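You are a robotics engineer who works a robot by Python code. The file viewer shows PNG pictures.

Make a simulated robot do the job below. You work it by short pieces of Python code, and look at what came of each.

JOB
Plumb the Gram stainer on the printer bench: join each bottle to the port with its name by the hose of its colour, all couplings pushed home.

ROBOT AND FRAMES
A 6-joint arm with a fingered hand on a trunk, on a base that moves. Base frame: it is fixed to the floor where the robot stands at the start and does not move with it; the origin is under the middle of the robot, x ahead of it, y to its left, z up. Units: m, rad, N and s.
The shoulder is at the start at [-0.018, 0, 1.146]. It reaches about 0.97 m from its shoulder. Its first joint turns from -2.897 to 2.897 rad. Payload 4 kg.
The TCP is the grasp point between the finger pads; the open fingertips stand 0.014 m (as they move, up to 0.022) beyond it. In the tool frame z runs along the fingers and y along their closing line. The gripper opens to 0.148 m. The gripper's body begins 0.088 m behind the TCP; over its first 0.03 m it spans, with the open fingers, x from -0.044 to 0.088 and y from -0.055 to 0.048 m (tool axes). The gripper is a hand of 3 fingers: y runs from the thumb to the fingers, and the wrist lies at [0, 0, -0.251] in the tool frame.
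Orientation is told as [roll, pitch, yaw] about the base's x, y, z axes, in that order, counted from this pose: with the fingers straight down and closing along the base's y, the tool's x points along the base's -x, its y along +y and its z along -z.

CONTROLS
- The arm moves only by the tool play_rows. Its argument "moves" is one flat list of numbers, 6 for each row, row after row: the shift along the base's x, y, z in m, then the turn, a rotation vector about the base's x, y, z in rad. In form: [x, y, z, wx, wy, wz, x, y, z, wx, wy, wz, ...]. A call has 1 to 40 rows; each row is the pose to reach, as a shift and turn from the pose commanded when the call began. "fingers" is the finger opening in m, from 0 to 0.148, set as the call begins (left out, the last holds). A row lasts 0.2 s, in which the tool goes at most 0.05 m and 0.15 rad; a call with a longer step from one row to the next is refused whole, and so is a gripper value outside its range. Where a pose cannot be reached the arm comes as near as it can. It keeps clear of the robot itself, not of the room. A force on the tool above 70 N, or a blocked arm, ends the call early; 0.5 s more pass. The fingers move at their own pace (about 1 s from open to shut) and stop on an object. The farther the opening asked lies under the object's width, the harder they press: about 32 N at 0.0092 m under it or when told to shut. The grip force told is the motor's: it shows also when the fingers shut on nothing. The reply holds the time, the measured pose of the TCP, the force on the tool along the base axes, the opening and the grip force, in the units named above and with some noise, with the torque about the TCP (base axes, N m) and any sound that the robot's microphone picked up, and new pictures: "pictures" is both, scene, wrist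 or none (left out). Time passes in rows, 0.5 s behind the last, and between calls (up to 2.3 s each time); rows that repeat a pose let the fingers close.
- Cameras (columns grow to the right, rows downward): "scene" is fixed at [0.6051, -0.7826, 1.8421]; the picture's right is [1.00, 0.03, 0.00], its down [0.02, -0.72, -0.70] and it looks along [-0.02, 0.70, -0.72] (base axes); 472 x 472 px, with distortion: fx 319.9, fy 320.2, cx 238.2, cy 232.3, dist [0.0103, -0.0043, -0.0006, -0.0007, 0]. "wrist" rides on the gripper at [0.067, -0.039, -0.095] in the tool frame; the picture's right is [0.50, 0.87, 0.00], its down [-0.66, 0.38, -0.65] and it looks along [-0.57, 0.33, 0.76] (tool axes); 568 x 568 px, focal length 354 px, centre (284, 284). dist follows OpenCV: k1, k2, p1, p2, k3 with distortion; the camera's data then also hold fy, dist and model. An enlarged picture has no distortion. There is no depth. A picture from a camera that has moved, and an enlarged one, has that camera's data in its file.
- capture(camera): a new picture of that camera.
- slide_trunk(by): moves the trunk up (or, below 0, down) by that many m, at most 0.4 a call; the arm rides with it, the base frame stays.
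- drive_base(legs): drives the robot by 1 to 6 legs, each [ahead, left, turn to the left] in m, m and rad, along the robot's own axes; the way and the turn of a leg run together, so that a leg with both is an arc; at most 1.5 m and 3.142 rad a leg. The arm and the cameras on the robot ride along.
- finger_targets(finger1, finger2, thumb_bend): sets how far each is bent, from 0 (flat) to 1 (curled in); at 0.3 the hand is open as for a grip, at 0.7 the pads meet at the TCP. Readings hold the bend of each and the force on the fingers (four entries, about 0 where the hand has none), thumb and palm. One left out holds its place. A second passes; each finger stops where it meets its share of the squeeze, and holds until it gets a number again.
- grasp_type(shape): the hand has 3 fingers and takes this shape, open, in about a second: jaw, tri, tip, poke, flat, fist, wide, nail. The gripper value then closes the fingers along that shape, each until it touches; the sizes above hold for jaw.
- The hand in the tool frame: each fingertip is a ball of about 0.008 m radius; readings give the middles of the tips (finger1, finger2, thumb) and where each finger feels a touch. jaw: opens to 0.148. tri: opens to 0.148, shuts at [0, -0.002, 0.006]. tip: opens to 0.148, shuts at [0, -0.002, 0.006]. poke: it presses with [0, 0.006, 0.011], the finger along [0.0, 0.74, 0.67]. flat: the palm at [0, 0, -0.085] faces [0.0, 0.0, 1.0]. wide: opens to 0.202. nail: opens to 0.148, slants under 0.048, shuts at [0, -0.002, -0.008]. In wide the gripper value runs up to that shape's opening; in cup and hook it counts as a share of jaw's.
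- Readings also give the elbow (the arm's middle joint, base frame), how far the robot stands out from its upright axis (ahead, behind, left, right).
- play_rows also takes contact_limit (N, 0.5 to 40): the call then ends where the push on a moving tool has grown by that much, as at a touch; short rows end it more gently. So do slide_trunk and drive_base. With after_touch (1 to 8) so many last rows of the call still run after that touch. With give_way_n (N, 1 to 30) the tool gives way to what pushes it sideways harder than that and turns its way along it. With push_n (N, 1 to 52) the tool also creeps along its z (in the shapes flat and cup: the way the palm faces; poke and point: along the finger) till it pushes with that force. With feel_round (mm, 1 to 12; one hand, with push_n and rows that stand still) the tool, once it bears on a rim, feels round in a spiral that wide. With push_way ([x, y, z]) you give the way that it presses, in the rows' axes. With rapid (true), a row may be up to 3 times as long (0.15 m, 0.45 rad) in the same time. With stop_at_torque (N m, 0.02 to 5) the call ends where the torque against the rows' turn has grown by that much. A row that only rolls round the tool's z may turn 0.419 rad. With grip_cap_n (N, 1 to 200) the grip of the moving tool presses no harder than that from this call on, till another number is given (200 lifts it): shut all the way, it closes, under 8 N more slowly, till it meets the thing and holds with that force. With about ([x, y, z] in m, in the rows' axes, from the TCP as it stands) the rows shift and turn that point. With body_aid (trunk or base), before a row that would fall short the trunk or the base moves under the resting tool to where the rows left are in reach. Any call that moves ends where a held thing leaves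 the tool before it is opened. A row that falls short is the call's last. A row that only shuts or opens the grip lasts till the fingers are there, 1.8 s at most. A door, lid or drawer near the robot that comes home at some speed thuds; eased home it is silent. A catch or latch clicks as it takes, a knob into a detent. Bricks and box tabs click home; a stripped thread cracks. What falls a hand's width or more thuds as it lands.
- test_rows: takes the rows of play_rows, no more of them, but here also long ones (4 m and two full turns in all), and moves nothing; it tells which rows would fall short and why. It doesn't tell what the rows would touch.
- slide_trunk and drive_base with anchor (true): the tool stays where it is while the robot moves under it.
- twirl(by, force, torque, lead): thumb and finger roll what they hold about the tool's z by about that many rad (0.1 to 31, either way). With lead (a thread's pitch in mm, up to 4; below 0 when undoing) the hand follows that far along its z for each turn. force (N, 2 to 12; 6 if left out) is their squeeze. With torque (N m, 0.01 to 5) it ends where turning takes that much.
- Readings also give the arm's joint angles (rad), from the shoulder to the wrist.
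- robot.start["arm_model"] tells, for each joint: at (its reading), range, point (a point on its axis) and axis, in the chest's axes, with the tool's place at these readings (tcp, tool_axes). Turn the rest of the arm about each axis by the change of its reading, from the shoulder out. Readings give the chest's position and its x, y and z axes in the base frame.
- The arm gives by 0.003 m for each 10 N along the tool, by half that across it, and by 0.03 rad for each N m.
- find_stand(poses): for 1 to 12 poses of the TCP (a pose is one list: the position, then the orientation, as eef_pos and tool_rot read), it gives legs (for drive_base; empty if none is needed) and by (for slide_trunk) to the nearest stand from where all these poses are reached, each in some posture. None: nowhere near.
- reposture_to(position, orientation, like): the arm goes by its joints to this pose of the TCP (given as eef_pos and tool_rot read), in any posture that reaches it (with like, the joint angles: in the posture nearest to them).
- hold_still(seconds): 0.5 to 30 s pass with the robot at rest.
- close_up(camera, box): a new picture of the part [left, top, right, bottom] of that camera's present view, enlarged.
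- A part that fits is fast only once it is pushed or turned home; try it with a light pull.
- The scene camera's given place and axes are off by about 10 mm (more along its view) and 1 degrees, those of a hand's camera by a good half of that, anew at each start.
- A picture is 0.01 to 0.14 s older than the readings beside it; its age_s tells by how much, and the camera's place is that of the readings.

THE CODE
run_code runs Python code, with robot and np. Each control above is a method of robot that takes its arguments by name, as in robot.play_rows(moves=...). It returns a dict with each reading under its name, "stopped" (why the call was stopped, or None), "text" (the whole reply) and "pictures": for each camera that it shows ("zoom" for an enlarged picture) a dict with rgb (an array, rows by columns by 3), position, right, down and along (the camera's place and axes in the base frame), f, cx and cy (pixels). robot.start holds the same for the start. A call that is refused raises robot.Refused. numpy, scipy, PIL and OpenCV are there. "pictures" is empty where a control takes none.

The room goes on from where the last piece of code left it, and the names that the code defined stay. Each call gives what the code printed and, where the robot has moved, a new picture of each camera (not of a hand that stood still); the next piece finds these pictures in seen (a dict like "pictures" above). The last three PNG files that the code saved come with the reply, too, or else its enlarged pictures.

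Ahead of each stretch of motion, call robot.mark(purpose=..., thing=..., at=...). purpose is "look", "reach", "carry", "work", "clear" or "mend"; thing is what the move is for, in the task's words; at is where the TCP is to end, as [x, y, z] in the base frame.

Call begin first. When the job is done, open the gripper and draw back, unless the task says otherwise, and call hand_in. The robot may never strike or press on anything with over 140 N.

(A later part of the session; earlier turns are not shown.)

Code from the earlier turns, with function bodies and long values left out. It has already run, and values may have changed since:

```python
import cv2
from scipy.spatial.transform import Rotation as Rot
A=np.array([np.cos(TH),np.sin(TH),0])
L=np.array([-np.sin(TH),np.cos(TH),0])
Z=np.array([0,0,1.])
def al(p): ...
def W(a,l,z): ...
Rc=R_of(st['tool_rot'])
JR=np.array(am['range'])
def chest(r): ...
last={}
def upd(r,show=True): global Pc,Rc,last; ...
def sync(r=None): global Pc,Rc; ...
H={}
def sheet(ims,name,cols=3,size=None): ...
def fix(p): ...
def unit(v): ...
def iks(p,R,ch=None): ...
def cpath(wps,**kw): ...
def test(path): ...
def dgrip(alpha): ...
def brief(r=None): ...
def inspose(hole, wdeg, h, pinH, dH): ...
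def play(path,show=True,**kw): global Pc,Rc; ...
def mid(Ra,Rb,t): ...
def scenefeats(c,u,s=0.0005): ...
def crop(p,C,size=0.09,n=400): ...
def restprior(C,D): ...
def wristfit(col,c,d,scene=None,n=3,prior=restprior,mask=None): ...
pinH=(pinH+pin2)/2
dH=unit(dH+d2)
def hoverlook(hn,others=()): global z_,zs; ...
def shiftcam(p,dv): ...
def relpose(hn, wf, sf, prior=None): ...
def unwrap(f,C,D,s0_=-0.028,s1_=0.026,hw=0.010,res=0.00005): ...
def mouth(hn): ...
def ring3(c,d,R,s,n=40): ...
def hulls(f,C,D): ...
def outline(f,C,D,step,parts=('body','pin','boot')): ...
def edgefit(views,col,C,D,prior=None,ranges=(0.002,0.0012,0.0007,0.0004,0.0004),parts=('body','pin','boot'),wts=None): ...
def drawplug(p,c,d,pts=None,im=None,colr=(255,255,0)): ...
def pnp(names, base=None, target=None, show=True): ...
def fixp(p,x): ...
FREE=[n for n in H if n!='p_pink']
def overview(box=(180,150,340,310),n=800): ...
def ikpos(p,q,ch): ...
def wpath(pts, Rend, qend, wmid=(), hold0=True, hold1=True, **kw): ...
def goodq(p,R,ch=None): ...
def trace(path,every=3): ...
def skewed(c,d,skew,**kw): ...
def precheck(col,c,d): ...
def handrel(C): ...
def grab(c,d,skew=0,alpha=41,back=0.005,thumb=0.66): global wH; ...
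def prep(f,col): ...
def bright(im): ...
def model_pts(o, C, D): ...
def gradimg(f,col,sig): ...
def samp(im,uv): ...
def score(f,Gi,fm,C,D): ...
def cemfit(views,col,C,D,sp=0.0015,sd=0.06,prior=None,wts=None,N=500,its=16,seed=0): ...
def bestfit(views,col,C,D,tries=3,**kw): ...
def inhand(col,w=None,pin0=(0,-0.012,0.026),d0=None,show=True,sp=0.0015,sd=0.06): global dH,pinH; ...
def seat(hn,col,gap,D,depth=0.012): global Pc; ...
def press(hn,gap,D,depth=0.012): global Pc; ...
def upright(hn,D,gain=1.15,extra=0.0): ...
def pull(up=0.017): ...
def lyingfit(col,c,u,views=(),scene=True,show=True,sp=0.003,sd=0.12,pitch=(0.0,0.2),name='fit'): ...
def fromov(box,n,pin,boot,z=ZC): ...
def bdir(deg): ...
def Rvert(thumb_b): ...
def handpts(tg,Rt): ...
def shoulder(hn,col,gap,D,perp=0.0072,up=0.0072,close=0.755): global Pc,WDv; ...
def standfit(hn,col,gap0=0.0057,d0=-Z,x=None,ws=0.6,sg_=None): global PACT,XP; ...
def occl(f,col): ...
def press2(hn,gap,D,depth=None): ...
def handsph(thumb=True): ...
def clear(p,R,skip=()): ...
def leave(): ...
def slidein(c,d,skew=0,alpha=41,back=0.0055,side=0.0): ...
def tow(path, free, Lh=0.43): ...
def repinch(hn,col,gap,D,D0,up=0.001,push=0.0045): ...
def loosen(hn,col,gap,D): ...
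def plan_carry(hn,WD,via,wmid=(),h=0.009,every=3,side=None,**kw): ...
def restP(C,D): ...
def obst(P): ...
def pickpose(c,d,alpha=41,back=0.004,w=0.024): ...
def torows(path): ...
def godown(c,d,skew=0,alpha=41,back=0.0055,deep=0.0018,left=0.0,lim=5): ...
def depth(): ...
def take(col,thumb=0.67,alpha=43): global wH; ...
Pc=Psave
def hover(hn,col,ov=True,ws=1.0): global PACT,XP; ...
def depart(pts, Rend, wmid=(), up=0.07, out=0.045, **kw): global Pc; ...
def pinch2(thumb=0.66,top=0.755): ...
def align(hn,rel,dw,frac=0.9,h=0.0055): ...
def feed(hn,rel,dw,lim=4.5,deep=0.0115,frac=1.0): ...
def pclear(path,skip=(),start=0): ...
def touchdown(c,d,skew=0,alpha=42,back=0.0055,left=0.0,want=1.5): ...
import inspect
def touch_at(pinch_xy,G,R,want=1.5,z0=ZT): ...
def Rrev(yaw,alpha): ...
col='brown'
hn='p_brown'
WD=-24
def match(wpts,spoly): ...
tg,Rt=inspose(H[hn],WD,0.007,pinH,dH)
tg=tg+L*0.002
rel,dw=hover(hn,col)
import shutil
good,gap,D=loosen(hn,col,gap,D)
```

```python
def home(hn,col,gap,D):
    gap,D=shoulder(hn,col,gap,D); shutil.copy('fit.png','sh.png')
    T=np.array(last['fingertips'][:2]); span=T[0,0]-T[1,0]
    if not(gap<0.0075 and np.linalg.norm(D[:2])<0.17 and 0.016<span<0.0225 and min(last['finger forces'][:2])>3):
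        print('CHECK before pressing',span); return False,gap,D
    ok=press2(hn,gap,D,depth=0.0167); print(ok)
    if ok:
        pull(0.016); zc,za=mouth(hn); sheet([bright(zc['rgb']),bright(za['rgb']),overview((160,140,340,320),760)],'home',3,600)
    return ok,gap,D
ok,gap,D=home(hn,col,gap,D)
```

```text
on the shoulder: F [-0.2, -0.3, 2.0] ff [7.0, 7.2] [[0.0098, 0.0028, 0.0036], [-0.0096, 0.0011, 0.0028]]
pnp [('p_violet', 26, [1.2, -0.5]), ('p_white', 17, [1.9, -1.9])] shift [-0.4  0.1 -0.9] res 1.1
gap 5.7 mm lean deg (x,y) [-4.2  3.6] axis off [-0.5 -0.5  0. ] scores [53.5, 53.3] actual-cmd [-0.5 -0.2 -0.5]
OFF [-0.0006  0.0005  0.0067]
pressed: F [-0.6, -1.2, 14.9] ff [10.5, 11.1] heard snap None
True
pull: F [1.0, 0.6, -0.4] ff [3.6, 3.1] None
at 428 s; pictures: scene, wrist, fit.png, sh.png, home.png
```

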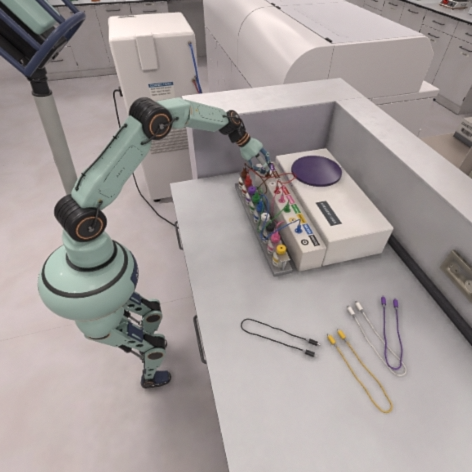

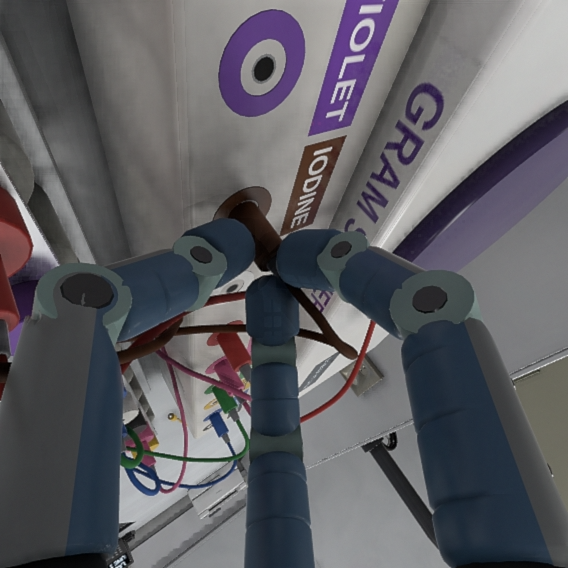

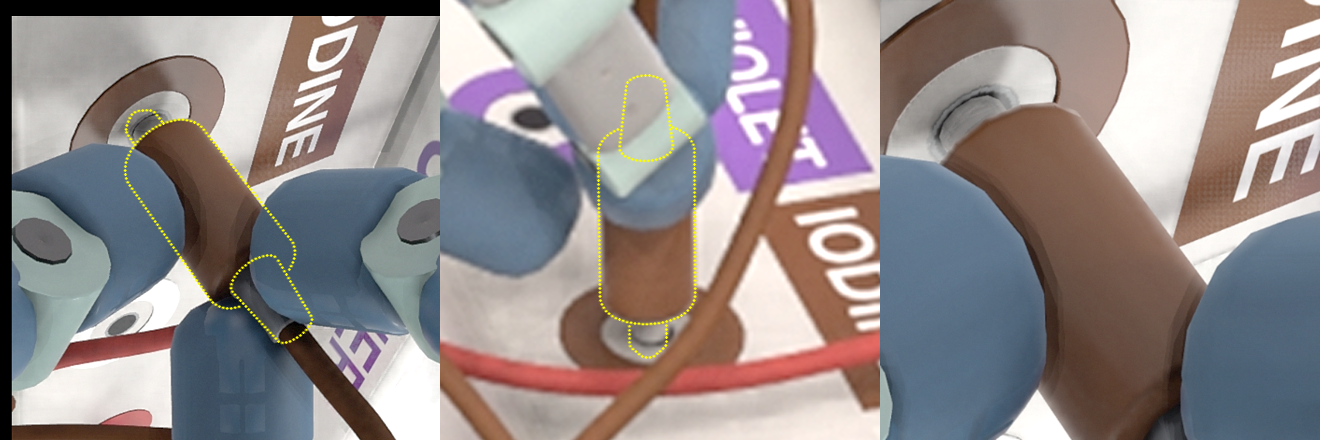

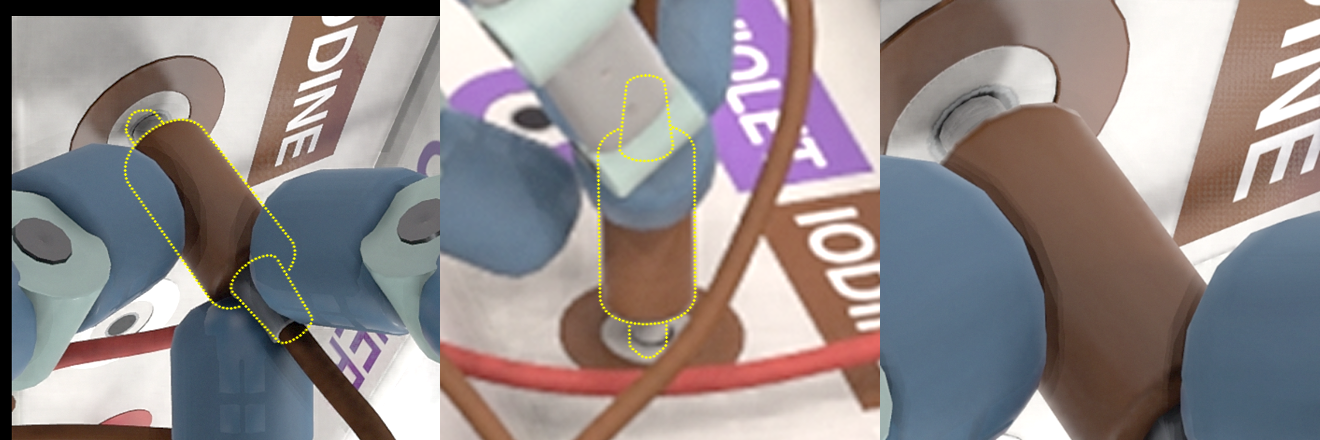

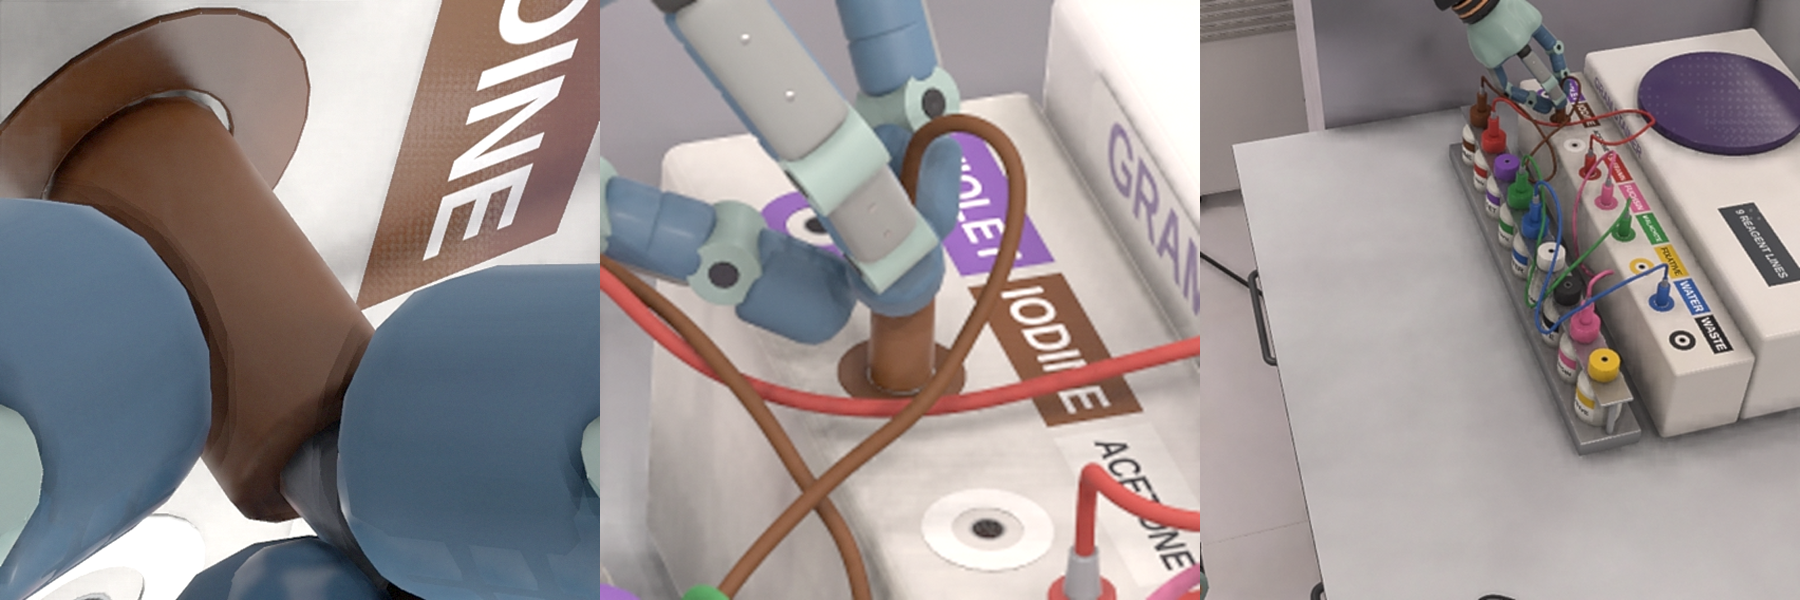

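```python
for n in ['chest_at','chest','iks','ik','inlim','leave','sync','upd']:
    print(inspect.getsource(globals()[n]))
box=(230,280,430,430)
ov=robot.close_up(camera='scene',box=[230,250,430,450])['pictures']['zoom']; sheet([cv2.resize(ov['rgb'],(1200,1200),interpolation=cv2.INTER_CUBIC)],'fit',1)
print(last['text'])
```

```text
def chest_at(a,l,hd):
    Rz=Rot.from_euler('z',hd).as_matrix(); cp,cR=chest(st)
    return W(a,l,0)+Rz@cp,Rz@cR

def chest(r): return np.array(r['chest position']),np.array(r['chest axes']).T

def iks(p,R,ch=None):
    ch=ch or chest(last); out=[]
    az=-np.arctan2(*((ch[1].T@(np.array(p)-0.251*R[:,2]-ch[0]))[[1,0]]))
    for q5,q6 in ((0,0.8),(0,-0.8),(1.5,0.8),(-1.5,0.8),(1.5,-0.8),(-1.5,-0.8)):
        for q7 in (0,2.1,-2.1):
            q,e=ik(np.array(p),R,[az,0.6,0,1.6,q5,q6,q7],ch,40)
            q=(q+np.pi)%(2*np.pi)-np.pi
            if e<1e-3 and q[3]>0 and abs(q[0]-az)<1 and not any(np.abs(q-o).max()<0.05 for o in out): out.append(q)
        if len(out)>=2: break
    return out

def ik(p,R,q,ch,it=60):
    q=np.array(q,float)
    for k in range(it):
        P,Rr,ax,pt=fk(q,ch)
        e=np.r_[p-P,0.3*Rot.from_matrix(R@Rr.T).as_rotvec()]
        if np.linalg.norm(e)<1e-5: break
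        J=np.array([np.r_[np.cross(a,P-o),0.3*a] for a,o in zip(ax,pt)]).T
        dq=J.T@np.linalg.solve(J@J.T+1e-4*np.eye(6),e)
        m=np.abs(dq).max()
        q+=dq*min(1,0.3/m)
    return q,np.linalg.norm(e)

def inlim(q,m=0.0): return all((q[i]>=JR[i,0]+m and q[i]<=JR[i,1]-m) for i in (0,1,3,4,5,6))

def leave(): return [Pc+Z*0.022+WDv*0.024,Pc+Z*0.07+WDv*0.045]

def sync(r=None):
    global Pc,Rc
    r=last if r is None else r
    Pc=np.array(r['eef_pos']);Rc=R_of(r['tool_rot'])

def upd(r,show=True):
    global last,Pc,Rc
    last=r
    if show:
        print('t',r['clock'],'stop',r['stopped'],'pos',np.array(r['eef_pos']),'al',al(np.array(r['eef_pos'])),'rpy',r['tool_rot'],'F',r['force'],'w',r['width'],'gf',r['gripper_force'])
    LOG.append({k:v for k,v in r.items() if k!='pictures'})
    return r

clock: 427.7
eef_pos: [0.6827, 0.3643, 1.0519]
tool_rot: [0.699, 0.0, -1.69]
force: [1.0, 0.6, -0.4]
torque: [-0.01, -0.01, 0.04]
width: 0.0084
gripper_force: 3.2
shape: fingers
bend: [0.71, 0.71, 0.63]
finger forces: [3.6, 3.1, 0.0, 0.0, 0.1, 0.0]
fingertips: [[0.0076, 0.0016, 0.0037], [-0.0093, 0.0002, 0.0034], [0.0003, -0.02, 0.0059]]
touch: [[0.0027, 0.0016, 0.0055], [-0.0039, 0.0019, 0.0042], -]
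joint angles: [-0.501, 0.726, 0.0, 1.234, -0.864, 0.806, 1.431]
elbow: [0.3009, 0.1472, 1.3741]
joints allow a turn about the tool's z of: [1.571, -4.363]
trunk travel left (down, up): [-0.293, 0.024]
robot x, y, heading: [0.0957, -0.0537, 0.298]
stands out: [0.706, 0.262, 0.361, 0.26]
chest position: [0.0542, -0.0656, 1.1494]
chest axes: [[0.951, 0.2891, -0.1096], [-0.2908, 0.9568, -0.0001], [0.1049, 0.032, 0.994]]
at 428 s; pictures: fit.png
```

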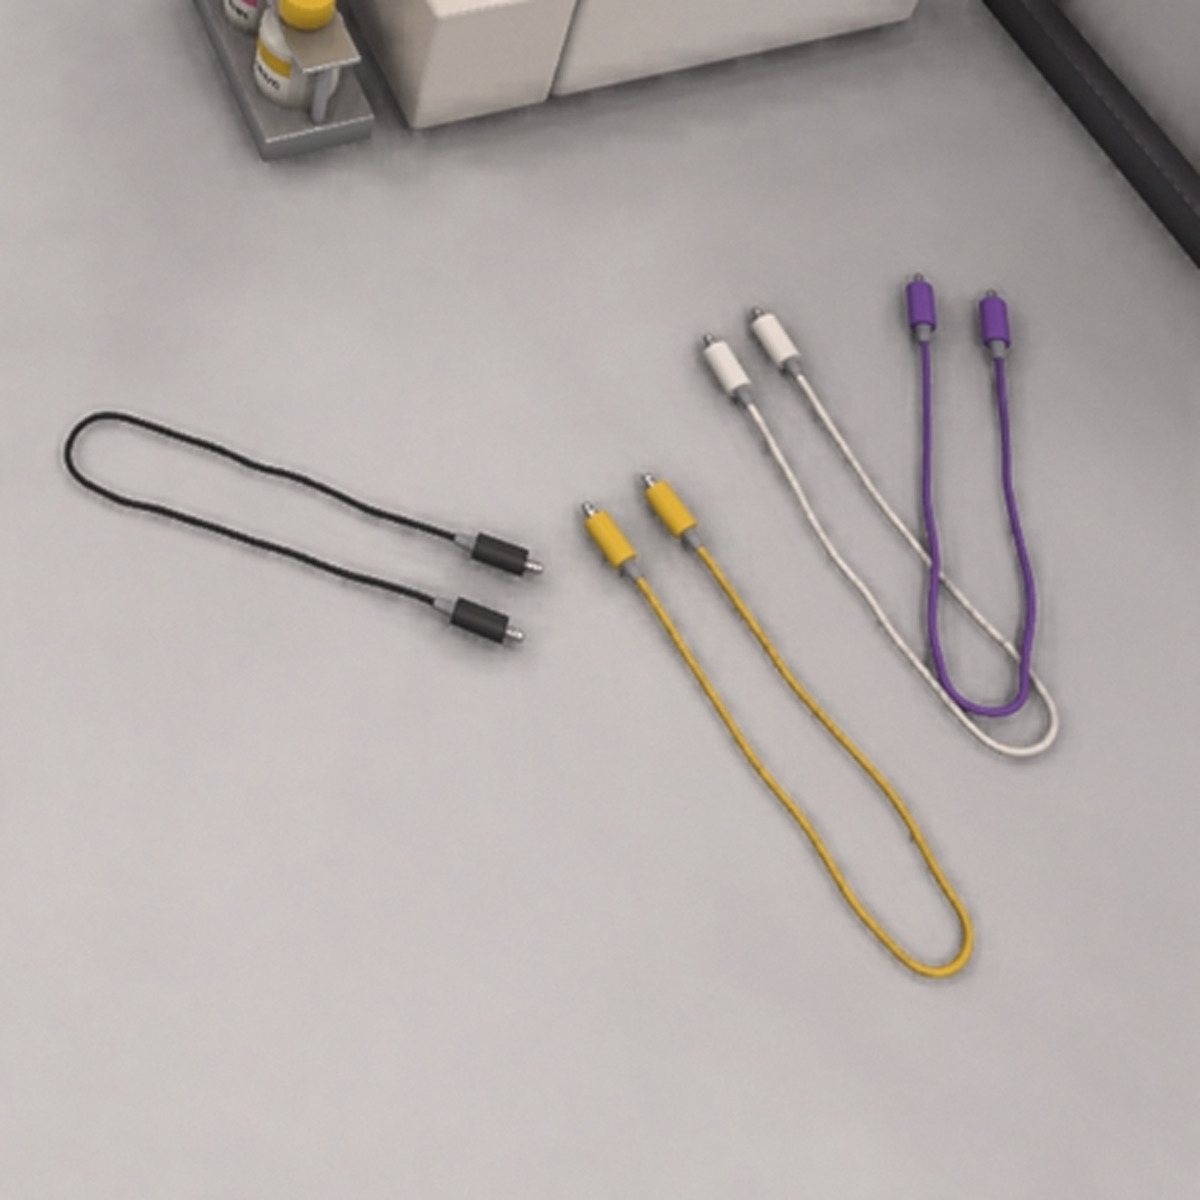

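```python
bx=(230,250,430,450)
PLG={}
for name,col_,pin,boot in [('k1','black',(543,568),(457,540)),('k2','black',(523,636),(436,603)),('y1','yellow',(586,503),(638,580)),('y2','yellow',(645,473),(698,546)),('w1','white',(707,335),(750,403)),('w2','white',(754,308),(798,375)),('v1','violet',(918,274),(925,340)),('v2','violet',(991,290),(1000,357))]:
    c,u=fromov(bx,1200,pin,boot); PLG[name]=lyingfit(col_,c,u,show=False,pitch=(0,0.05))
for a_,b_ in (('k1','k2'),('y1','y2'),('w1','w2'),('v1','v2')): print(a_,b_,np.round(np.linalg.norm(PLG[a_][0]-PLG[b_][0]),4))
def rpy_of(R):
    R0=np.diag([-1,1,-1.]); return Rot.from_matrix(R@R0.T).as_euler('xyz')
print(rpy_of(Rc),last['tool_rot'])
for name in ('w1','v1'):
    for sk in (0,-20,-35):
        c,d=PLG[name]; tg,Rt=skewed(c,unit([d[0],d[1],0]),sk,alpha=42,back=0.0055)
        r=robot.find_stand(poses=[list(tg)+list(rpy_of(Rt))]); print(name,sk,np.round(al(tg-0.251*Rt[:,2]),3),r['text'][:300])
sheet([overview(n=200)],'fit',1)
```

```text
black c [ 0.8122 -0.3284  0.9066] al [ 0.6787 -0.5539  0.9066] yaw -18.9 pitch 1.7 scores [53.1, 53.1, 53.1] spread 0.0
black c [ 0.798  -0.3627  0.9063] al [ 0.6551 -0.5825  0.9063] yaw -21.4 pitch 0.2 scores [54.4, 54.4, 54.4] spread 0.0
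yellow c [ 0.8694 -0.3186  0.9064] al [ 0.7363 -0.5615  0.9064] yaw 116.8 pitch 0.3 scores [50.2, 50.2, 50.2] spread 0.0
yellow c [ 0.9031 -0.3012  0.9063] al [ 0.7736 -0.5547  0.9063] yaw 117.0 pitch 0.1 scores [50.5, 50.5, 50.5] spread 0.0
white c [ 0.9492 -0.2181  0.9064] al [ 0.8422 -0.489   0.9064] yaw 108.8 pitch 0.5 scores [52.6, 52.6, 52.6] spread 0.0
white c [ 0.9794 -0.1999  0.9063] al [ 0.8765 -0.4806  0.9063] yaw 109.1 pitch 0.0 scores [53.3, 53.2, 53.2] spread 0.0
violet c [ 1.0651 -0.1758  0.9064] al [ 0.9655 -0.4829  0.9064] yaw 78.5 pitch 0.5 scores [51.7, 51.7, 51.7] spread 0.0
violet c [ 1.1028 -0.1851  0.9064] al [ 0.9988 -0.5029  0.9064] yaw 78.4 pitch 0.2 scores [50.1, 50.1, 50.1] spread 0.0
k1 k2 0.0371
y1 y2 0.0379
w1 w2 0.0353
v1 v2 0.0389
[ 0.6981  0.     -1.691 ] [0.699, 0.0, -1.69]
w1 0 [ 0.848 -0.681  1.088] legs: None
by: None
w1 -20 [ 0.784 -0.672  1.088] legs: None
by: None
w1 -35 [ 0.741 -0.651  1.088] legs: [[0.0, -0.525, 0.0]]
by: 0.0
v1 0 [ 0.873 -0.651  1.088] legs: None
by: None
v1 -20 [ 0.823 -0.611  1.088] legs: None
by: None
v1 -35 [ 0.797 -0.571  1.088] legs: None
by: None
at 428 s; pictures: scene, wrist, fit.png
```

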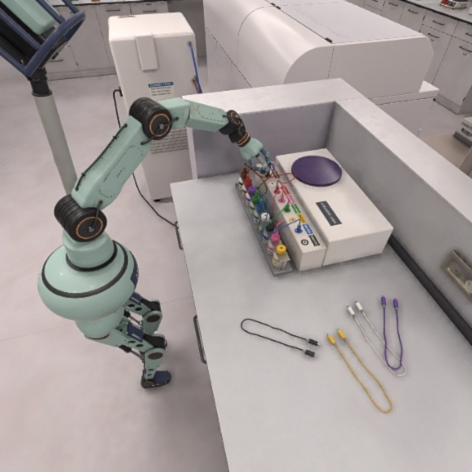

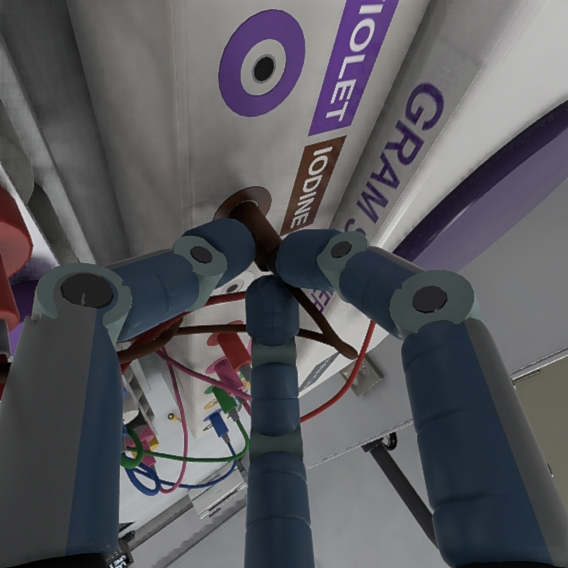

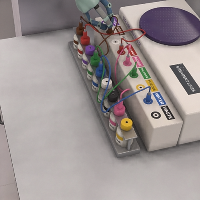

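```python
b_=last['robot x, y, heading']; a0,l0=al(np.array([b_[0],b_[1],0]))[:2]; print(a0,l0)
def chshift(a,l):
    b_=last['robot x, y, heading']; cp,cR=chest(last); return cp+W(a,l,0)-np.array([b_[0],b_[1],0]),cR
def qq(p,R,ch):
    qs=[q for q in iks(p,R,ch) if q[5]>0]; return np.round(qs[0][[0,1,3,4,5,6]],2).tolist() if qs else None
pin0,d0=np.array([0,-0.0135,0.026]),dgrip(46)
for a_,l_ in ((0.095,-0.42),(0.095,-0.5),(0.1,-0.56)):
    ch=chshift(a_,l_); print('--',a_,l_)
    for name,sk in (('k1',0),('k2',0),('y1',-10),('y1',-18),('y1',-25),('w1',-25),('w1',-32)):
        c,d=PLG[name]; tg,Rt=skewed(c,unit([d[0],d[1],0]),sk,alpha=42,back=0.0055); print(name,sk,qq(tg,Rt,ch))
    for n,wd in (('b_black',-35),('b_black',-10),('p_black',-35),('b_yellow',-35),('p_yellow',-30),('p_yellow',-15)):
        tg,Rt=inspose(H[n],wd,0.008,pin0,d0); print(n,wd,qq(tg,Rt,ch),clear(tg-Z*0.011,Rt,skip=('machine',n+'_cap','plate'))[:2])
print(JR)
zz=robot.close_up(camera='scene',box=[245,195,315,265])['pictures']['zoom']; sheet([cv2.resize(zz['rgb'],(900,900),interpolation=cv2.INTER_CUBIC)],'fit',1)
```

```text
0.07554061696774297 -0.07959770843518511
-- 0.095 -0.42
k1 0 [0.04, 0.63, 2.02, -2.26, 0.55, -0.38]
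k2 0 [0.1, 0.61, 2.08, -2.32, 0.57, -0.32]
y1 -10 None
y1 -18 [0.48, 1.29, 0.55, 0.83, 1.57, 1.07]
y1 -25 [0.49, 1.17, 0.81, 0.88, 1.41, 1.04]
w1 -25 None
w1 -32 [0.33, 1.26, 0.6, 0.95, 1.18, 1.38]
b_black -35 [-0.74, 0.7, 1.41, -1.05, 1.04, 1.95] [(22, 'b_white_cap', [0.0, -0.03, -0.0]), (23, 'b_pink', [-0.03, 0.02, -0.0])]
b_black -10 [-0.67, 0.53, 1.73, -1.35, 0.64, 1.9] [(13, 'b_pink', [-0.03, 0.02, -0.01]), (29, 'b_pink_cap', [-0.02, 0.01, 0.01])]
p_black -35 [-0.49, 0.66, 1.41, -1.08, 0.87, 1.78] [(0, 'b_pink', [0.0, -0.06, -0.06]), (13, 'b_pink_cap', [0.0, -0.06, -0.04])]
b_yellow -35 [-0.58, 0.53, 1.71, -1.19, 0.86, 2.03] [(19, 'b_pink', [0.03, 0.02, -0.01]), (22, 'b_pink_cap', [0.0, -0.03, -0.0])]
p_yellow -30 [-0.64, 0.8, 1.16, -1.01, 0.98, 1.69] [(15, 'b_white_cap', [0.0, -0.06, -0.04]), (17, 'p_green', [0.03, 0.02, -0.01])]
p_yellow -15 [-0.6, 0.68, 1.39, -1.11, 0.71, 1.62] [(12, 'b_black_cap', [0.0, -0.05, -0.03]), (12, 'p_green', [0.03, 0.02, -0.01])]
-- 0.095 -0.5
k1 0 [-0.14, 0.64, 2.01, -2.03, 0.62, -0.48]
k2 0 [-0.09, 0.61, 2.09, -2.09, 0.64, -0.4]
y1 -10 [0.36, 1.23, 0.68, 0.81, 1.54, 1.0]
y1 -18 [0.37, 1.12, 0.91, 0.87, 1.37, 0.99]
y1 -25 [0.38, 1.04, 1.07, 0.94, 1.25, 0.98]
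w1 -25 [0.23, 1.26, 0.61, 0.94, 1.19, 1.37]
w1 -32 [0.22, 1.14, 0.84, 1.01, 1.03, 1.33]
b_black -35 [-0.84, 0.86, 1.11, -0.97, 1.19, 1.86] [(22, 'b_white_cap', [0.0, -0.03, -0.0]), (23, 'b_pink', [-0.03, 0.02, -0.0])]
b_black -10 [-0.79, 0.65, 1.51, -1.2, 0.75, 1.8] [(13, 'b_pink', [-0.03, 0.02, -0.01]), (29, 'b_pink_cap', [-0.02, 0.01, 0.01])]
p_black -35 [-0.61, 0.78, 1.19, -1.01, 1.01, 1.74] [(0, 'b_pink', [0.0, -0.06, -0.06]), (13, 'b_pink_cap', [0.0, -0.06, -0.04])]
b_yellow -35 [-0.7, 0.64, 1.51, -1.09, 0.99, 1.98] [(19, 'b_pink', [0.03, 0.02, -0.01]), (22, 'b_pink_cap', [0.0, -0.03, -0.0])]
p_yellow -30 [-0.74, 0.99, 0.8, -0.93, 1.16, 1.59] [(15, 'b_white_cap', [0.0, -0.06, -0.04]), (17, 'p_green', [0.03, 0.02, -0.01])]
p_yellow -15 [-0.7, 0.82, 1.13, -1.01, 0.85, 1.54] [(12, 'b_black_cap', [0.0, -0.05, -0.03]), (12, 'p_green', [0.03, 0.02, -0.01])]
-- 0.1 -0.56
k1 0 [-0.27, 0.65, 1.99, -1.86, 0.67, -0.53]
k2 0 [-0.23, 0.62, 2.07, -1.92, 0.69, -0.45]
y1 -10 [0.28, 1.12, 0.91, 0.84, 1.4, 0.97]
y1 -18 [0.29, 1.03, 1.09, 0.92, 1.26, 0.96]
y1 -25 [0.29, 0.97, 1.22, 1.0, 1.14, 0.96]
w1 -25 [0.15, 1.17, 0.79, 0.98, 1.07, 1.33]
w1 -32 [0.14, 1.08, 0.97, 1.06, 0.93, 1.3]
b_black -35 [-0.9, 1.03, 0.78, -0.92, 1.33, 1.77] [(22, 'b_white_cap', [0.0, -0.03, -0.0]), (23, 'b_pink', [-0.03, 0.02, -0.0])]
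b_black -10 [-0.86, 0.76, 1.31, -1.11, 0.85, 1.72] [(13, 'b_pink', [-0.03, 0.02, -0.01]), (29, 'b_pink_cap', [-0.02, 0.01, 0.01])]
p_black -35 [-0.69, 0.89, 0.99, -0.96, 1.12, 1.7] [(0, 'b_pink', [0.0, -0.06, -0.06]), (13, 'b_pink_cap', [0.0, -0.06, -0.04])]
b_yellow -35 [-0.78, 0.74, 1.34, -1.03, 1.09, 1.94] [(19, 'b_pink', [0.03, 0.02, -0.01]), (22, 'b_pink_cap', [0.0, -0.03, -0.0])]
p_yellow -30 None [(15, 'b_white_cap', [0.0, -0.06, -0.04]), (17, 'p_green', [0.03, 0.02, -0.01])]
p_yellow -15 [-0.77, 0.95, 0.87, -0.94, 0.97, 1.46] [(12, 'b_black_cap', [0.0, -0.05, -0.03]), (12, 'p_green', [0.03, 0.02, -0.01])]
[[-2.8623  2.8623]
 [-1.4661  2.0595]
 [ 0.      0.    ]
 [ 0.0349  2.5656]
 [-2.8623  2.8623]
 [-2.0071  2.0071]
 [-3.002   3.002 ]]
at 428 s; pictures: fit.png
```

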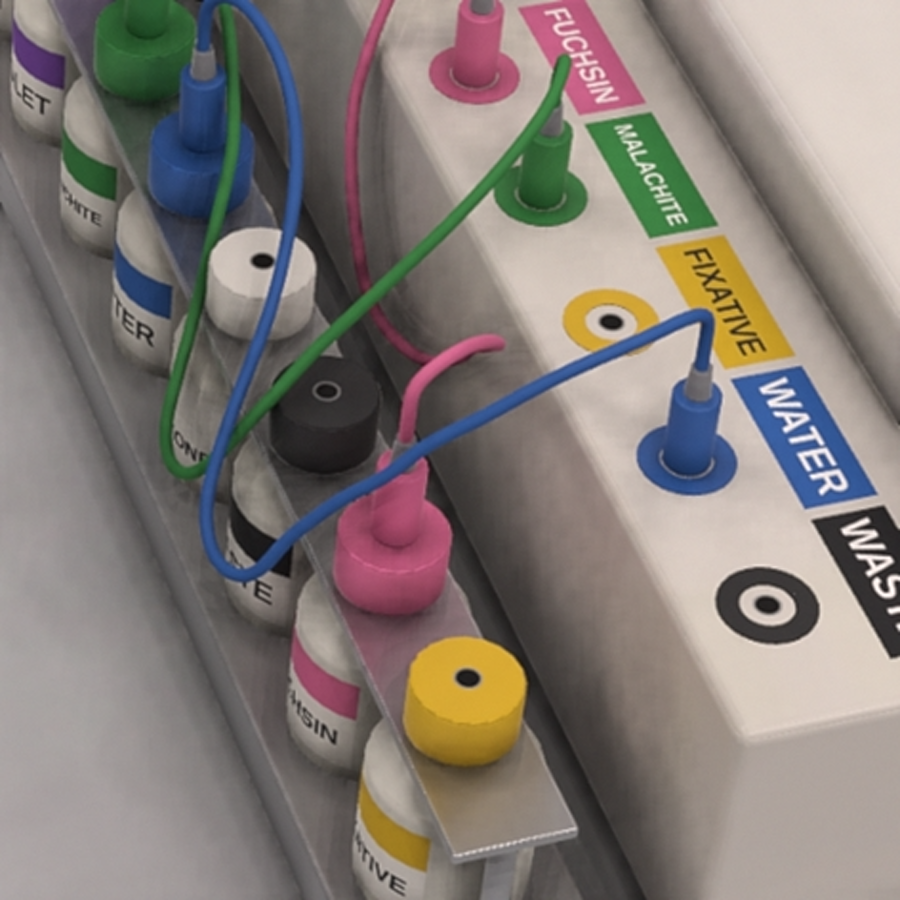

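```python
c,d=PLG['k1']; d=unit([d[0],d[1],0]); tg,Rt=skewed(c,d,0,alpha=43,back=0.0055)
shift=W(0.095-a0,-0.5-l0,0); pre=tg-shift+Z*0.245-A*0.06
path=depart([W(0.66,0.08,1.2),pre],Rt,vmax=0.045)
trace(path,2); t=test(path); m=pclear(path,start=2)
if 'every row' in t and m>15:
    robot.mark(purpose='clear',thing='brown plug on the iodine port',at=pre.tolist())
    r=play(path,fingers=0.024); brief()
w=robot.capture(camera='wrist')['pictures']['wrist']; wA=w
zz=robot.close_up(camera='scene',box=[230,165,320,255])['pictures']['zoom']; sheet([cv2.resize(zz['rgb'],(900,900),interpolation=cv2.INTER_CUBIC),cv2.resize(bright(w['rgb']),(900,900),interpolation=cv2.INTER_CUBIC)],'fit',2)
```

```text
0 [0.752 0.149 1.063] wr [0.6  0.22 1.26] [-0.51  0.7   1.26 -0.86  0.82  1.44] 
2 [0.72  0.164 1.124] wr [0.57 0.23 1.32] [-0.57  0.58  1.3  -0.82  0.91  1.41] 
4 [0.718 0.164 1.127] wr [0.57 0.23 1.32] [-0.57  0.56  1.32 -0.84  0.89  1.23] 
6 [0.716 0.164 1.132] wr [0.56 0.23 1.32] [-0.57  0.54  1.35 -0.87  0.87  1.  ] 
8 [0.713 0.164 1.138] wr [0.55 0.22 1.32] [-0.58  0.52  1.39 -0.9   0.84  0.76] 
10 [0.71  0.162 1.143] wr [0.55 0.22 1.32] [-0.58  0.49  1.42 -0.92  0.82  0.53] 
12 [0.707 0.159 1.148] wr [0.54 0.21 1.33] [-0.58  0.47  1.46 -0.95  0.8   0.29] 
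14 [0.703 0.155 1.154] wr [0.53 0.21 1.33] [-0.57  0.44  1.5  -0.98  0.77  0.06] 
16 [0.698 0.15  1.16 ] wr [0.52 0.2  1.33] [-0.57  0.41  1.54 -1.01  0.75 -0.18] 
18 [0.693 0.142 1.167] wr [0.51 0.19 1.34] [-0.56  0.37  1.59 -1.04  0.72 -0.42] 
20 [0.686 0.13  1.174] wr [0.51 0.17 1.34] [-0.55  0.33  1.64 -1.06  0.7  -0.66] 
22 [0.678 0.113 1.181] wr [0.49 0.16 1.35] [-0.53  0.28  1.7  -1.09  0.67 -0.91] 
24 [0.663 0.077 1.186] wr [0.48 0.13 1.35] [-0.49  0.21  1.8  -1.12  0.65 -1.16] 
26 [0.637 0.001 1.183] wr [0.46 0.07 1.35] [-0.38  0.11  1.93 -1.15  0.62 -1.38] 
28 [ 0.61  -0.081  1.173] wr [0.45 0.01 1.34] [-0.25  0.05  2.03 -1.16  0.62 -1.47] 
30 [ 0.595 -0.13   1.165] wr [ 0.45 -0.02  1.34] [-0.16  0.03  2.07 -1.16  0.61 -1.48] 
31 rows: every row is in reach
least room [((61, 'b_red', [0.0, -0.04, -0.01]), 2), ((62, 'b_red', [0.0, -0.04, -0.01]), 3), ((63, 'b_red', [0.0, -0.04, -0.01]), 4)]
t 435.0 stop None pos [0.6071 0.0525 1.166 ] al [ 0.5955 -0.1294  1.166 ] rpy [-0.815, 0.007, 1.246] F [-0.3, 0.0, -0.5] w 0.0239 gf 0.1
 bend [0.63, 0.63, 0.63] ff [0.1, 0.0, 0.1, 0.0, 0.0, 0.0] tq [-0.01, -0.03, 0.0] 
 tips(grip) [[0.0162, 0.0108, 0.0065], [-0.018, 0.0103, 0.0066], [0.0003, -0.02, 0.0059]]
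at 435 s; pictures: scene, wrist, fit.png
```

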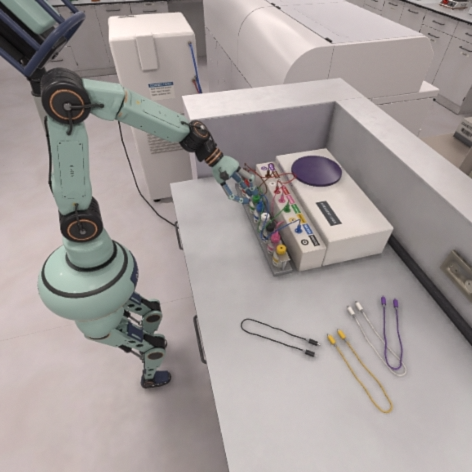

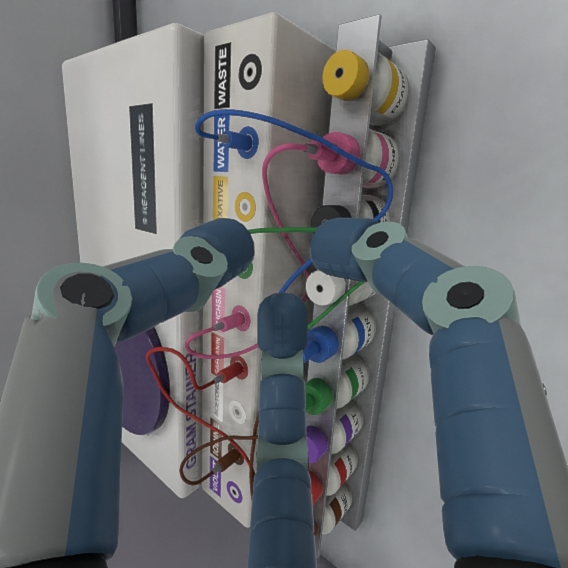

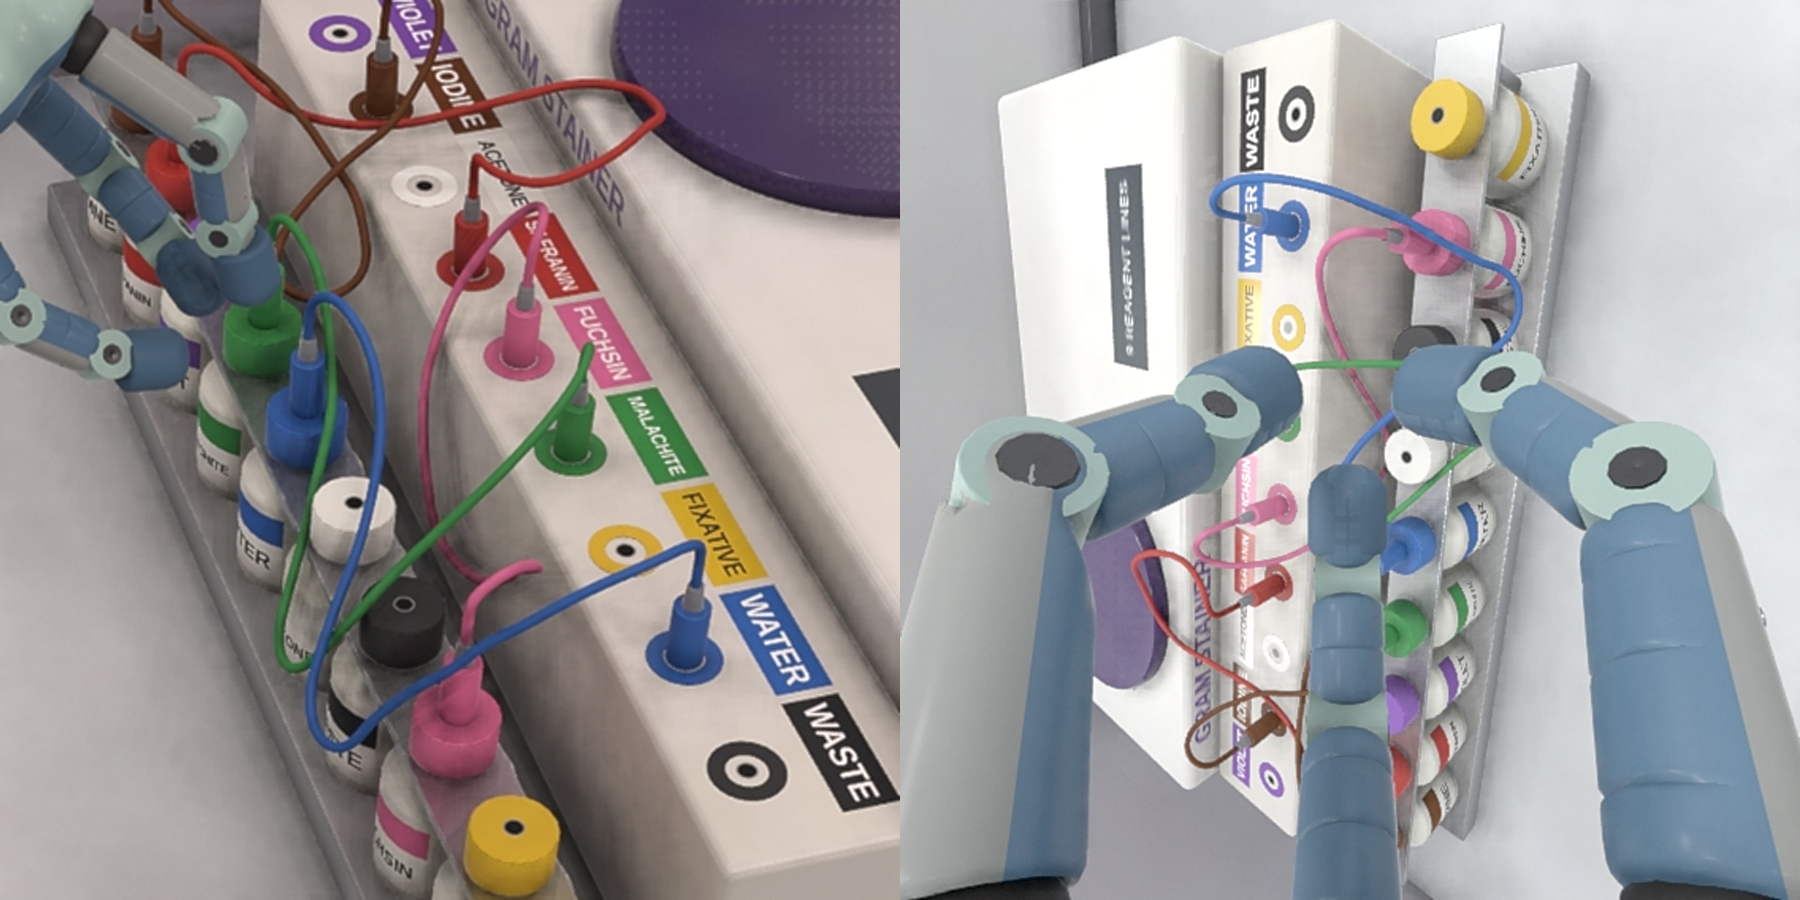

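```python
x=pnp(FREE); fw=fixp(w,x); fz=fix(zz); nz=zz['rgb'].shape[0]/900; k=568/900
S=lambda pts:[(round(a*k,1),round(b*k,1)) for a,b in [(p[0]-900,p[1]) for p in pts]]
print('blue from port'); bl=[(697,545),(640,570),(560,605),(490,640),(440,675),(390,710),(340,748),(312,720),(320,670),(345,590),(372,500),(381,420),(365,335),(335,298)]
match(S([(1250,178),(1320,188),(1370,205),(1420,228),(1480,258),(1515,285),(1515,325)]),bl[:9])
print('blue from bottle'); match(S([(1395,413),(1370,432),(1350,460)]),bl[8:])
gr=[(588,350),(560,410),(500,470),(430,540),(380,595),(335,640),(295,668),(282,630),(300,540),(322,430),(328,330),(310,240)]
print('green from port'); match(S([(1300,367),(1340,364),(1395,365)]),gr[:7])
print('green from bottle'); match(S([(1480,450),(1440,480),(1395,515)]),gr[6:])
print('pink'); pk=[(470,610),(490,580),(515,568),(540,567),(480,580),(445,555),(428,480),(428,380),(470,260),(540,205)]
match(S([(1370,233),(1335,242),(1318,275)]),pk[:4]); match(S([(1325,320),(1350,375),(1380,425)]),pk[3:7])
for n in FREE: print(n,np.round(al(H[n]),3))
sheet([overview(n=200)],'fit',1)
```

```text
pnp [('b_yellow', 18, [0.6, 0.2])] shift [-0.3 -0.1 -0.2] res 0.4
blue from port
(220.9, 112.3) [ 0.73  -0.211  1.077] 0.0001
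(265.1, 118.6) [ 0.7   -0.207  1.062] 0.0000
(296.6, 129.4) [ 0.684 -0.202  1.048] 0.0000
(328.2, 143.9) [ 0.67  -0.195  1.027] 0.0001
(366.0, 162.8) [ 0.652 -0.184  0.998] 0.0001
(388.1, 179.9) [ 0.639 -0.173  0.984] 0.0000
(388.1, 205.1) [ 0.641 -0.153  0.972] 0.0000
blue from bottle
(312.4, 260.6) [ 0.675 -0.107  1.027] 0.0001
(296.6, 272.6) [ 0.68  -0.098  1.04 ] 0.0001
(284.0, 290.3) [ 0.686 -0.083  1.046] 0.0001
green from port
(252.4, 231.6) [ 0.716 -0.127  1.054] 0.0001
(277.7, 229.7) [ 0.701 -0.129  1.041] 0.0000
(312.4, 230.4) [ 0.683 -0.13   1.018] 0.0000
green from bottle
(366.0, 284.0) [ 0.656 -0.08   0.962] 0.0000
(340.8, 302.9) [ 0.666 -0.065  0.988] 0.0001
(312.4, 325.0) [ 0.677 -0.047  1.014] 0.0001
pink
(296.6, 147.0) [ 0.681 -0.19   1.051] 0.0012
(274.5, 152.7) [ 0.691 -0.185  1.061] 0.0000
(263.8, 173.6) [ 0.712 -0.171  1.048] 0.0000
(268.2, 202.0) [ 0.677 -0.153  1.081] 0.0000
(284.0, 236.7) [ 0.692 -0.125  1.043] 0.0000
(302.9, 268.2) [ 0.74  -0.076  0.946] 0.0000
p_violet [0.767 0.201 1.016]
b_violet [0.68  0.094 1.003]
p_white [0.766 0.087 1.016]
b_white [ 0.681 -0.077  1.003]
b_black [ 0.681 -0.134  1.003]
p_yellow [ 0.764 -0.141  1.016]
b_yellow [ 0.681 -0.248  1.003]
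p_black [ 0.763 -0.255  1.016]
at 435 s; pictures: fit.png
```

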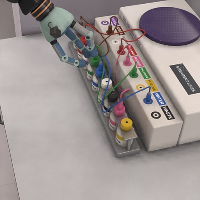

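```python
robot.mark(purpose='reach',thing='black hose plug',at=tg.tolist())
hd=last['robot x, y, heading'][2]; sh=shift; leg=[float(sh[0]*np.cos(hd)+sh[1]*np.sin(hd)),float(-sh[0]*np.sin(hd)+sh[1]*np.cos(hd)),0.0]; print(leg)
r=robot.drive_base(legs=[leg]); upd(r); sync(); print(r['text'])
b_=last['robot x, y, heading']; print(al(np.array([b_[0],b_[1],0])))
sheet([overview((100,200,420,460),900)],'fit',1)
```

```text
[0.02038280419235179, -0.42035853224860315, 0.0]
t 439.0 stop None pos [ 0.747  -0.3355  1.1661] al [ 0.6144 -0.5414  1.1661] rpy [-0.813, 0.003, 1.249] F [0.0, -0.3, -0.1] w 0.0239 gf 0.1
clock: 439.0
eef_pos: [0.747, -0.3355, 1.1661]
tool_rot: [-0.813, 0.003, 1.249]
force: [0.0, -0.3, -0.1]
torque: [0.02, -0.02, -0.01]
width: 0.0239
gripper_force: 0.1
shape: jaw
bend: [0.63, 0.63, 0.63]
finger forces: [0.0, 0.0, 0.0, 0.0, 0.1, 0.0]
fingertips: [[0.0162, 0.0108, 0.0065], [-0.018, 0.0103, 0.0066], [0.0003, -0.02, 0.0059]]
joint angles: [-0.157, 0.031, 0.0, 2.065, -1.141, 0.614, -1.503]
elbow: [0.305, -0.4104, 1.5103]
trunk travel left (down, up): [-0.293, 0.024]
robot x, y, heading: [0.237, -0.4427, 0.3]
stands out: [0.544, 0.262, 0.35, 0.26]
chest position: [0.1935, -0.4544, 1.1487]
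chest axes: [[0.9497, 0.2935, -0.1088], [-0.2952, 0.9554, 0.0004], [0.1041, 0.0317, 0.9941]]
[ 0.0955 -0.493   0.    ]
at 439 s; pictures: scene, wrist, fit.png
```

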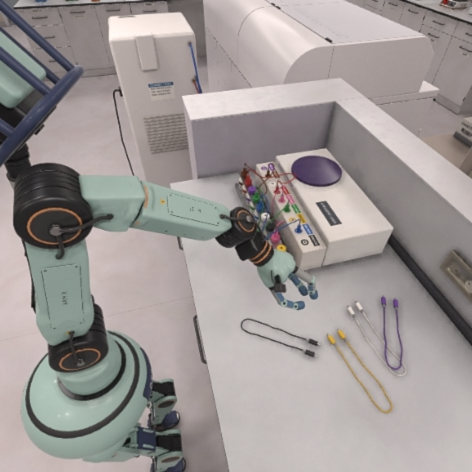

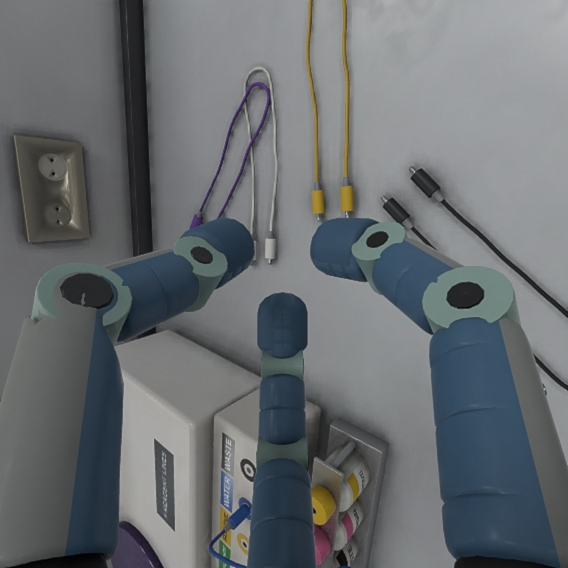

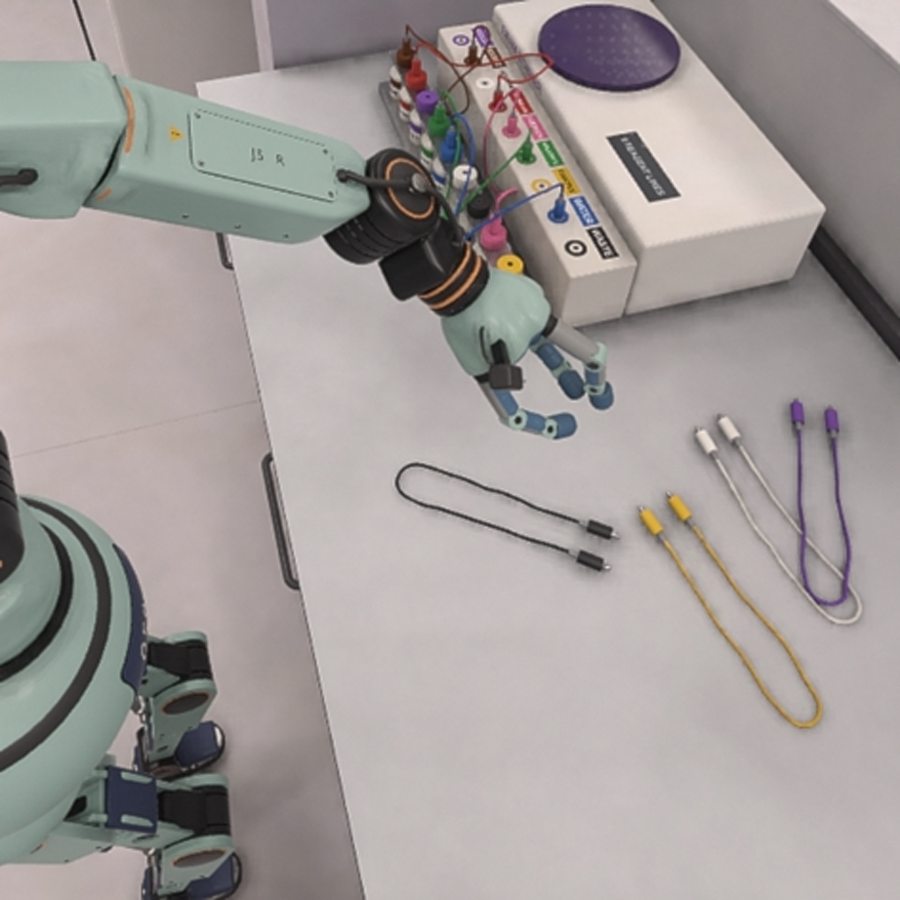

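```python
wz=robot.close_up(camera='wrist',box=[270,100,470,300])['pictures']['zoom']
for nme,cl in (('k1','black'),('k2','black'),('y1','yellow'),('y2','yellow')):
    C,D=lyingfit(cl,*PLG[nme],[wz],scene=False,show=False,pitch=(0,0.03)); print('   diff',np.round((C-PLG[nme][0])*1000,1))
print(pnp(FREE))
c,d=PLG['k1']; d=unit([d[0],d[1],0]); tg,Rt=skewed(c,d,0,alpha=43,back=0.0055)
path=cpath([(tg+Z*0.1-A*0.01,Rt),(tg+Z*0.05,Rt),(tg+Z*0.018,Rt)],vmax=0.04)
trace(path,2); t=test(path)
if 'every row' in t: r=play(path); brief()
OTHER=[]; C,D=precheck('black',c,d)
```

```text
black c [ 0.8118 -0.3298  0.9061] al [ 0.678  -0.5551  0.9061] yaw -20.3 pitch 0.1 scores [60.1, 60.1, 60.1] spread 0.0
   diff [-0.4 -1.4 -0.5]
black c [ 0.7975 -0.3644  0.906 ] al [ 0.654  -0.5839  0.906 ] yaw -21.5 pitch 0.8 scores [64.1, 64.1, 64.1] spread 0.0
   diff [-0.6 -1.7 -0.3]
yellow c [ 0.8688 -0.3201  0.9063] al [ 0.7353 -0.5627  0.9063] yaw 118.5 pitch -1.3 scores [41.2, 41.1, 41.1] spread 0.0
   diff [-0.6 -1.5 -0.1]
yellow c [ 0.9027 -0.3025  0.9061] al [ 0.7729 -0.5559  0.9061] yaw 118.3 pitch -1.3 scores [44.1, 44.1, 44.1] spread 0.0
   diff [-0.4 -1.3 -0.2]
pnp [] shift [0. 0. 0.] res 0.0
[0. 0. 0. 0. 0. 0.]
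0 [ 0.62  -0.542  1.149] wr [ 0.47 -0.44  1.32] [-0.15  0.07  2.07 -1.19  0.59 -1.44] 
2 [ 0.643 -0.547  1.082] wr [ 0.49 -0.44  1.25] [-0.13  0.23  2.08 -1.46  0.54 -1.14] 
4 [ 0.664 -0.55   1.015] wr [ 0.52 -0.44  1.19] [-0.11  0.4   2.05 -1.72  0.53 -0.85] 
6 [ 0.674 -0.551  0.95 ] wr [ 0.53 -0.44  1.12] [-0.11  0.56  2.02 -1.93  0.56 -0.61] 
7 [ 0.675 -0.551  0.938] wr [ 0.53 -0.44  1.11] [-0.11  0.59  2.01 -1.97  0.57 -0.56] 
8 rows: every row is in reach
t 441.0 stop None pos [ 0.8057 -0.3256  0.9378] al [ 0.6734 -0.5493  0.9378] rpy [-0.823, 0.004, 1.236] F [0.3, 0.2, 0.5] w 0.0239 gf 0.1
 bend [0.63, 0.63, 0.63] ff [0.0, 0.0, 0.0, 0.0, 0.1, 0.0] tq [-0.01, -0.03, 0.0] 
 tips(grip) [[0.0162, 0.0108, 0.0065], [-0.018, 0.0103, 0.0066], [0.0003, -0.02, 0.0059]]
black c [ 0.8122 -0.3283  0.9045] al [ 0.6788 -0.5538  0.9045] yaw -20.8 pitch -0.2 scores [80.2, 79.9, 79.8] spread 0.3
at 441 s; pictures: scene, wrist, fit.png
```

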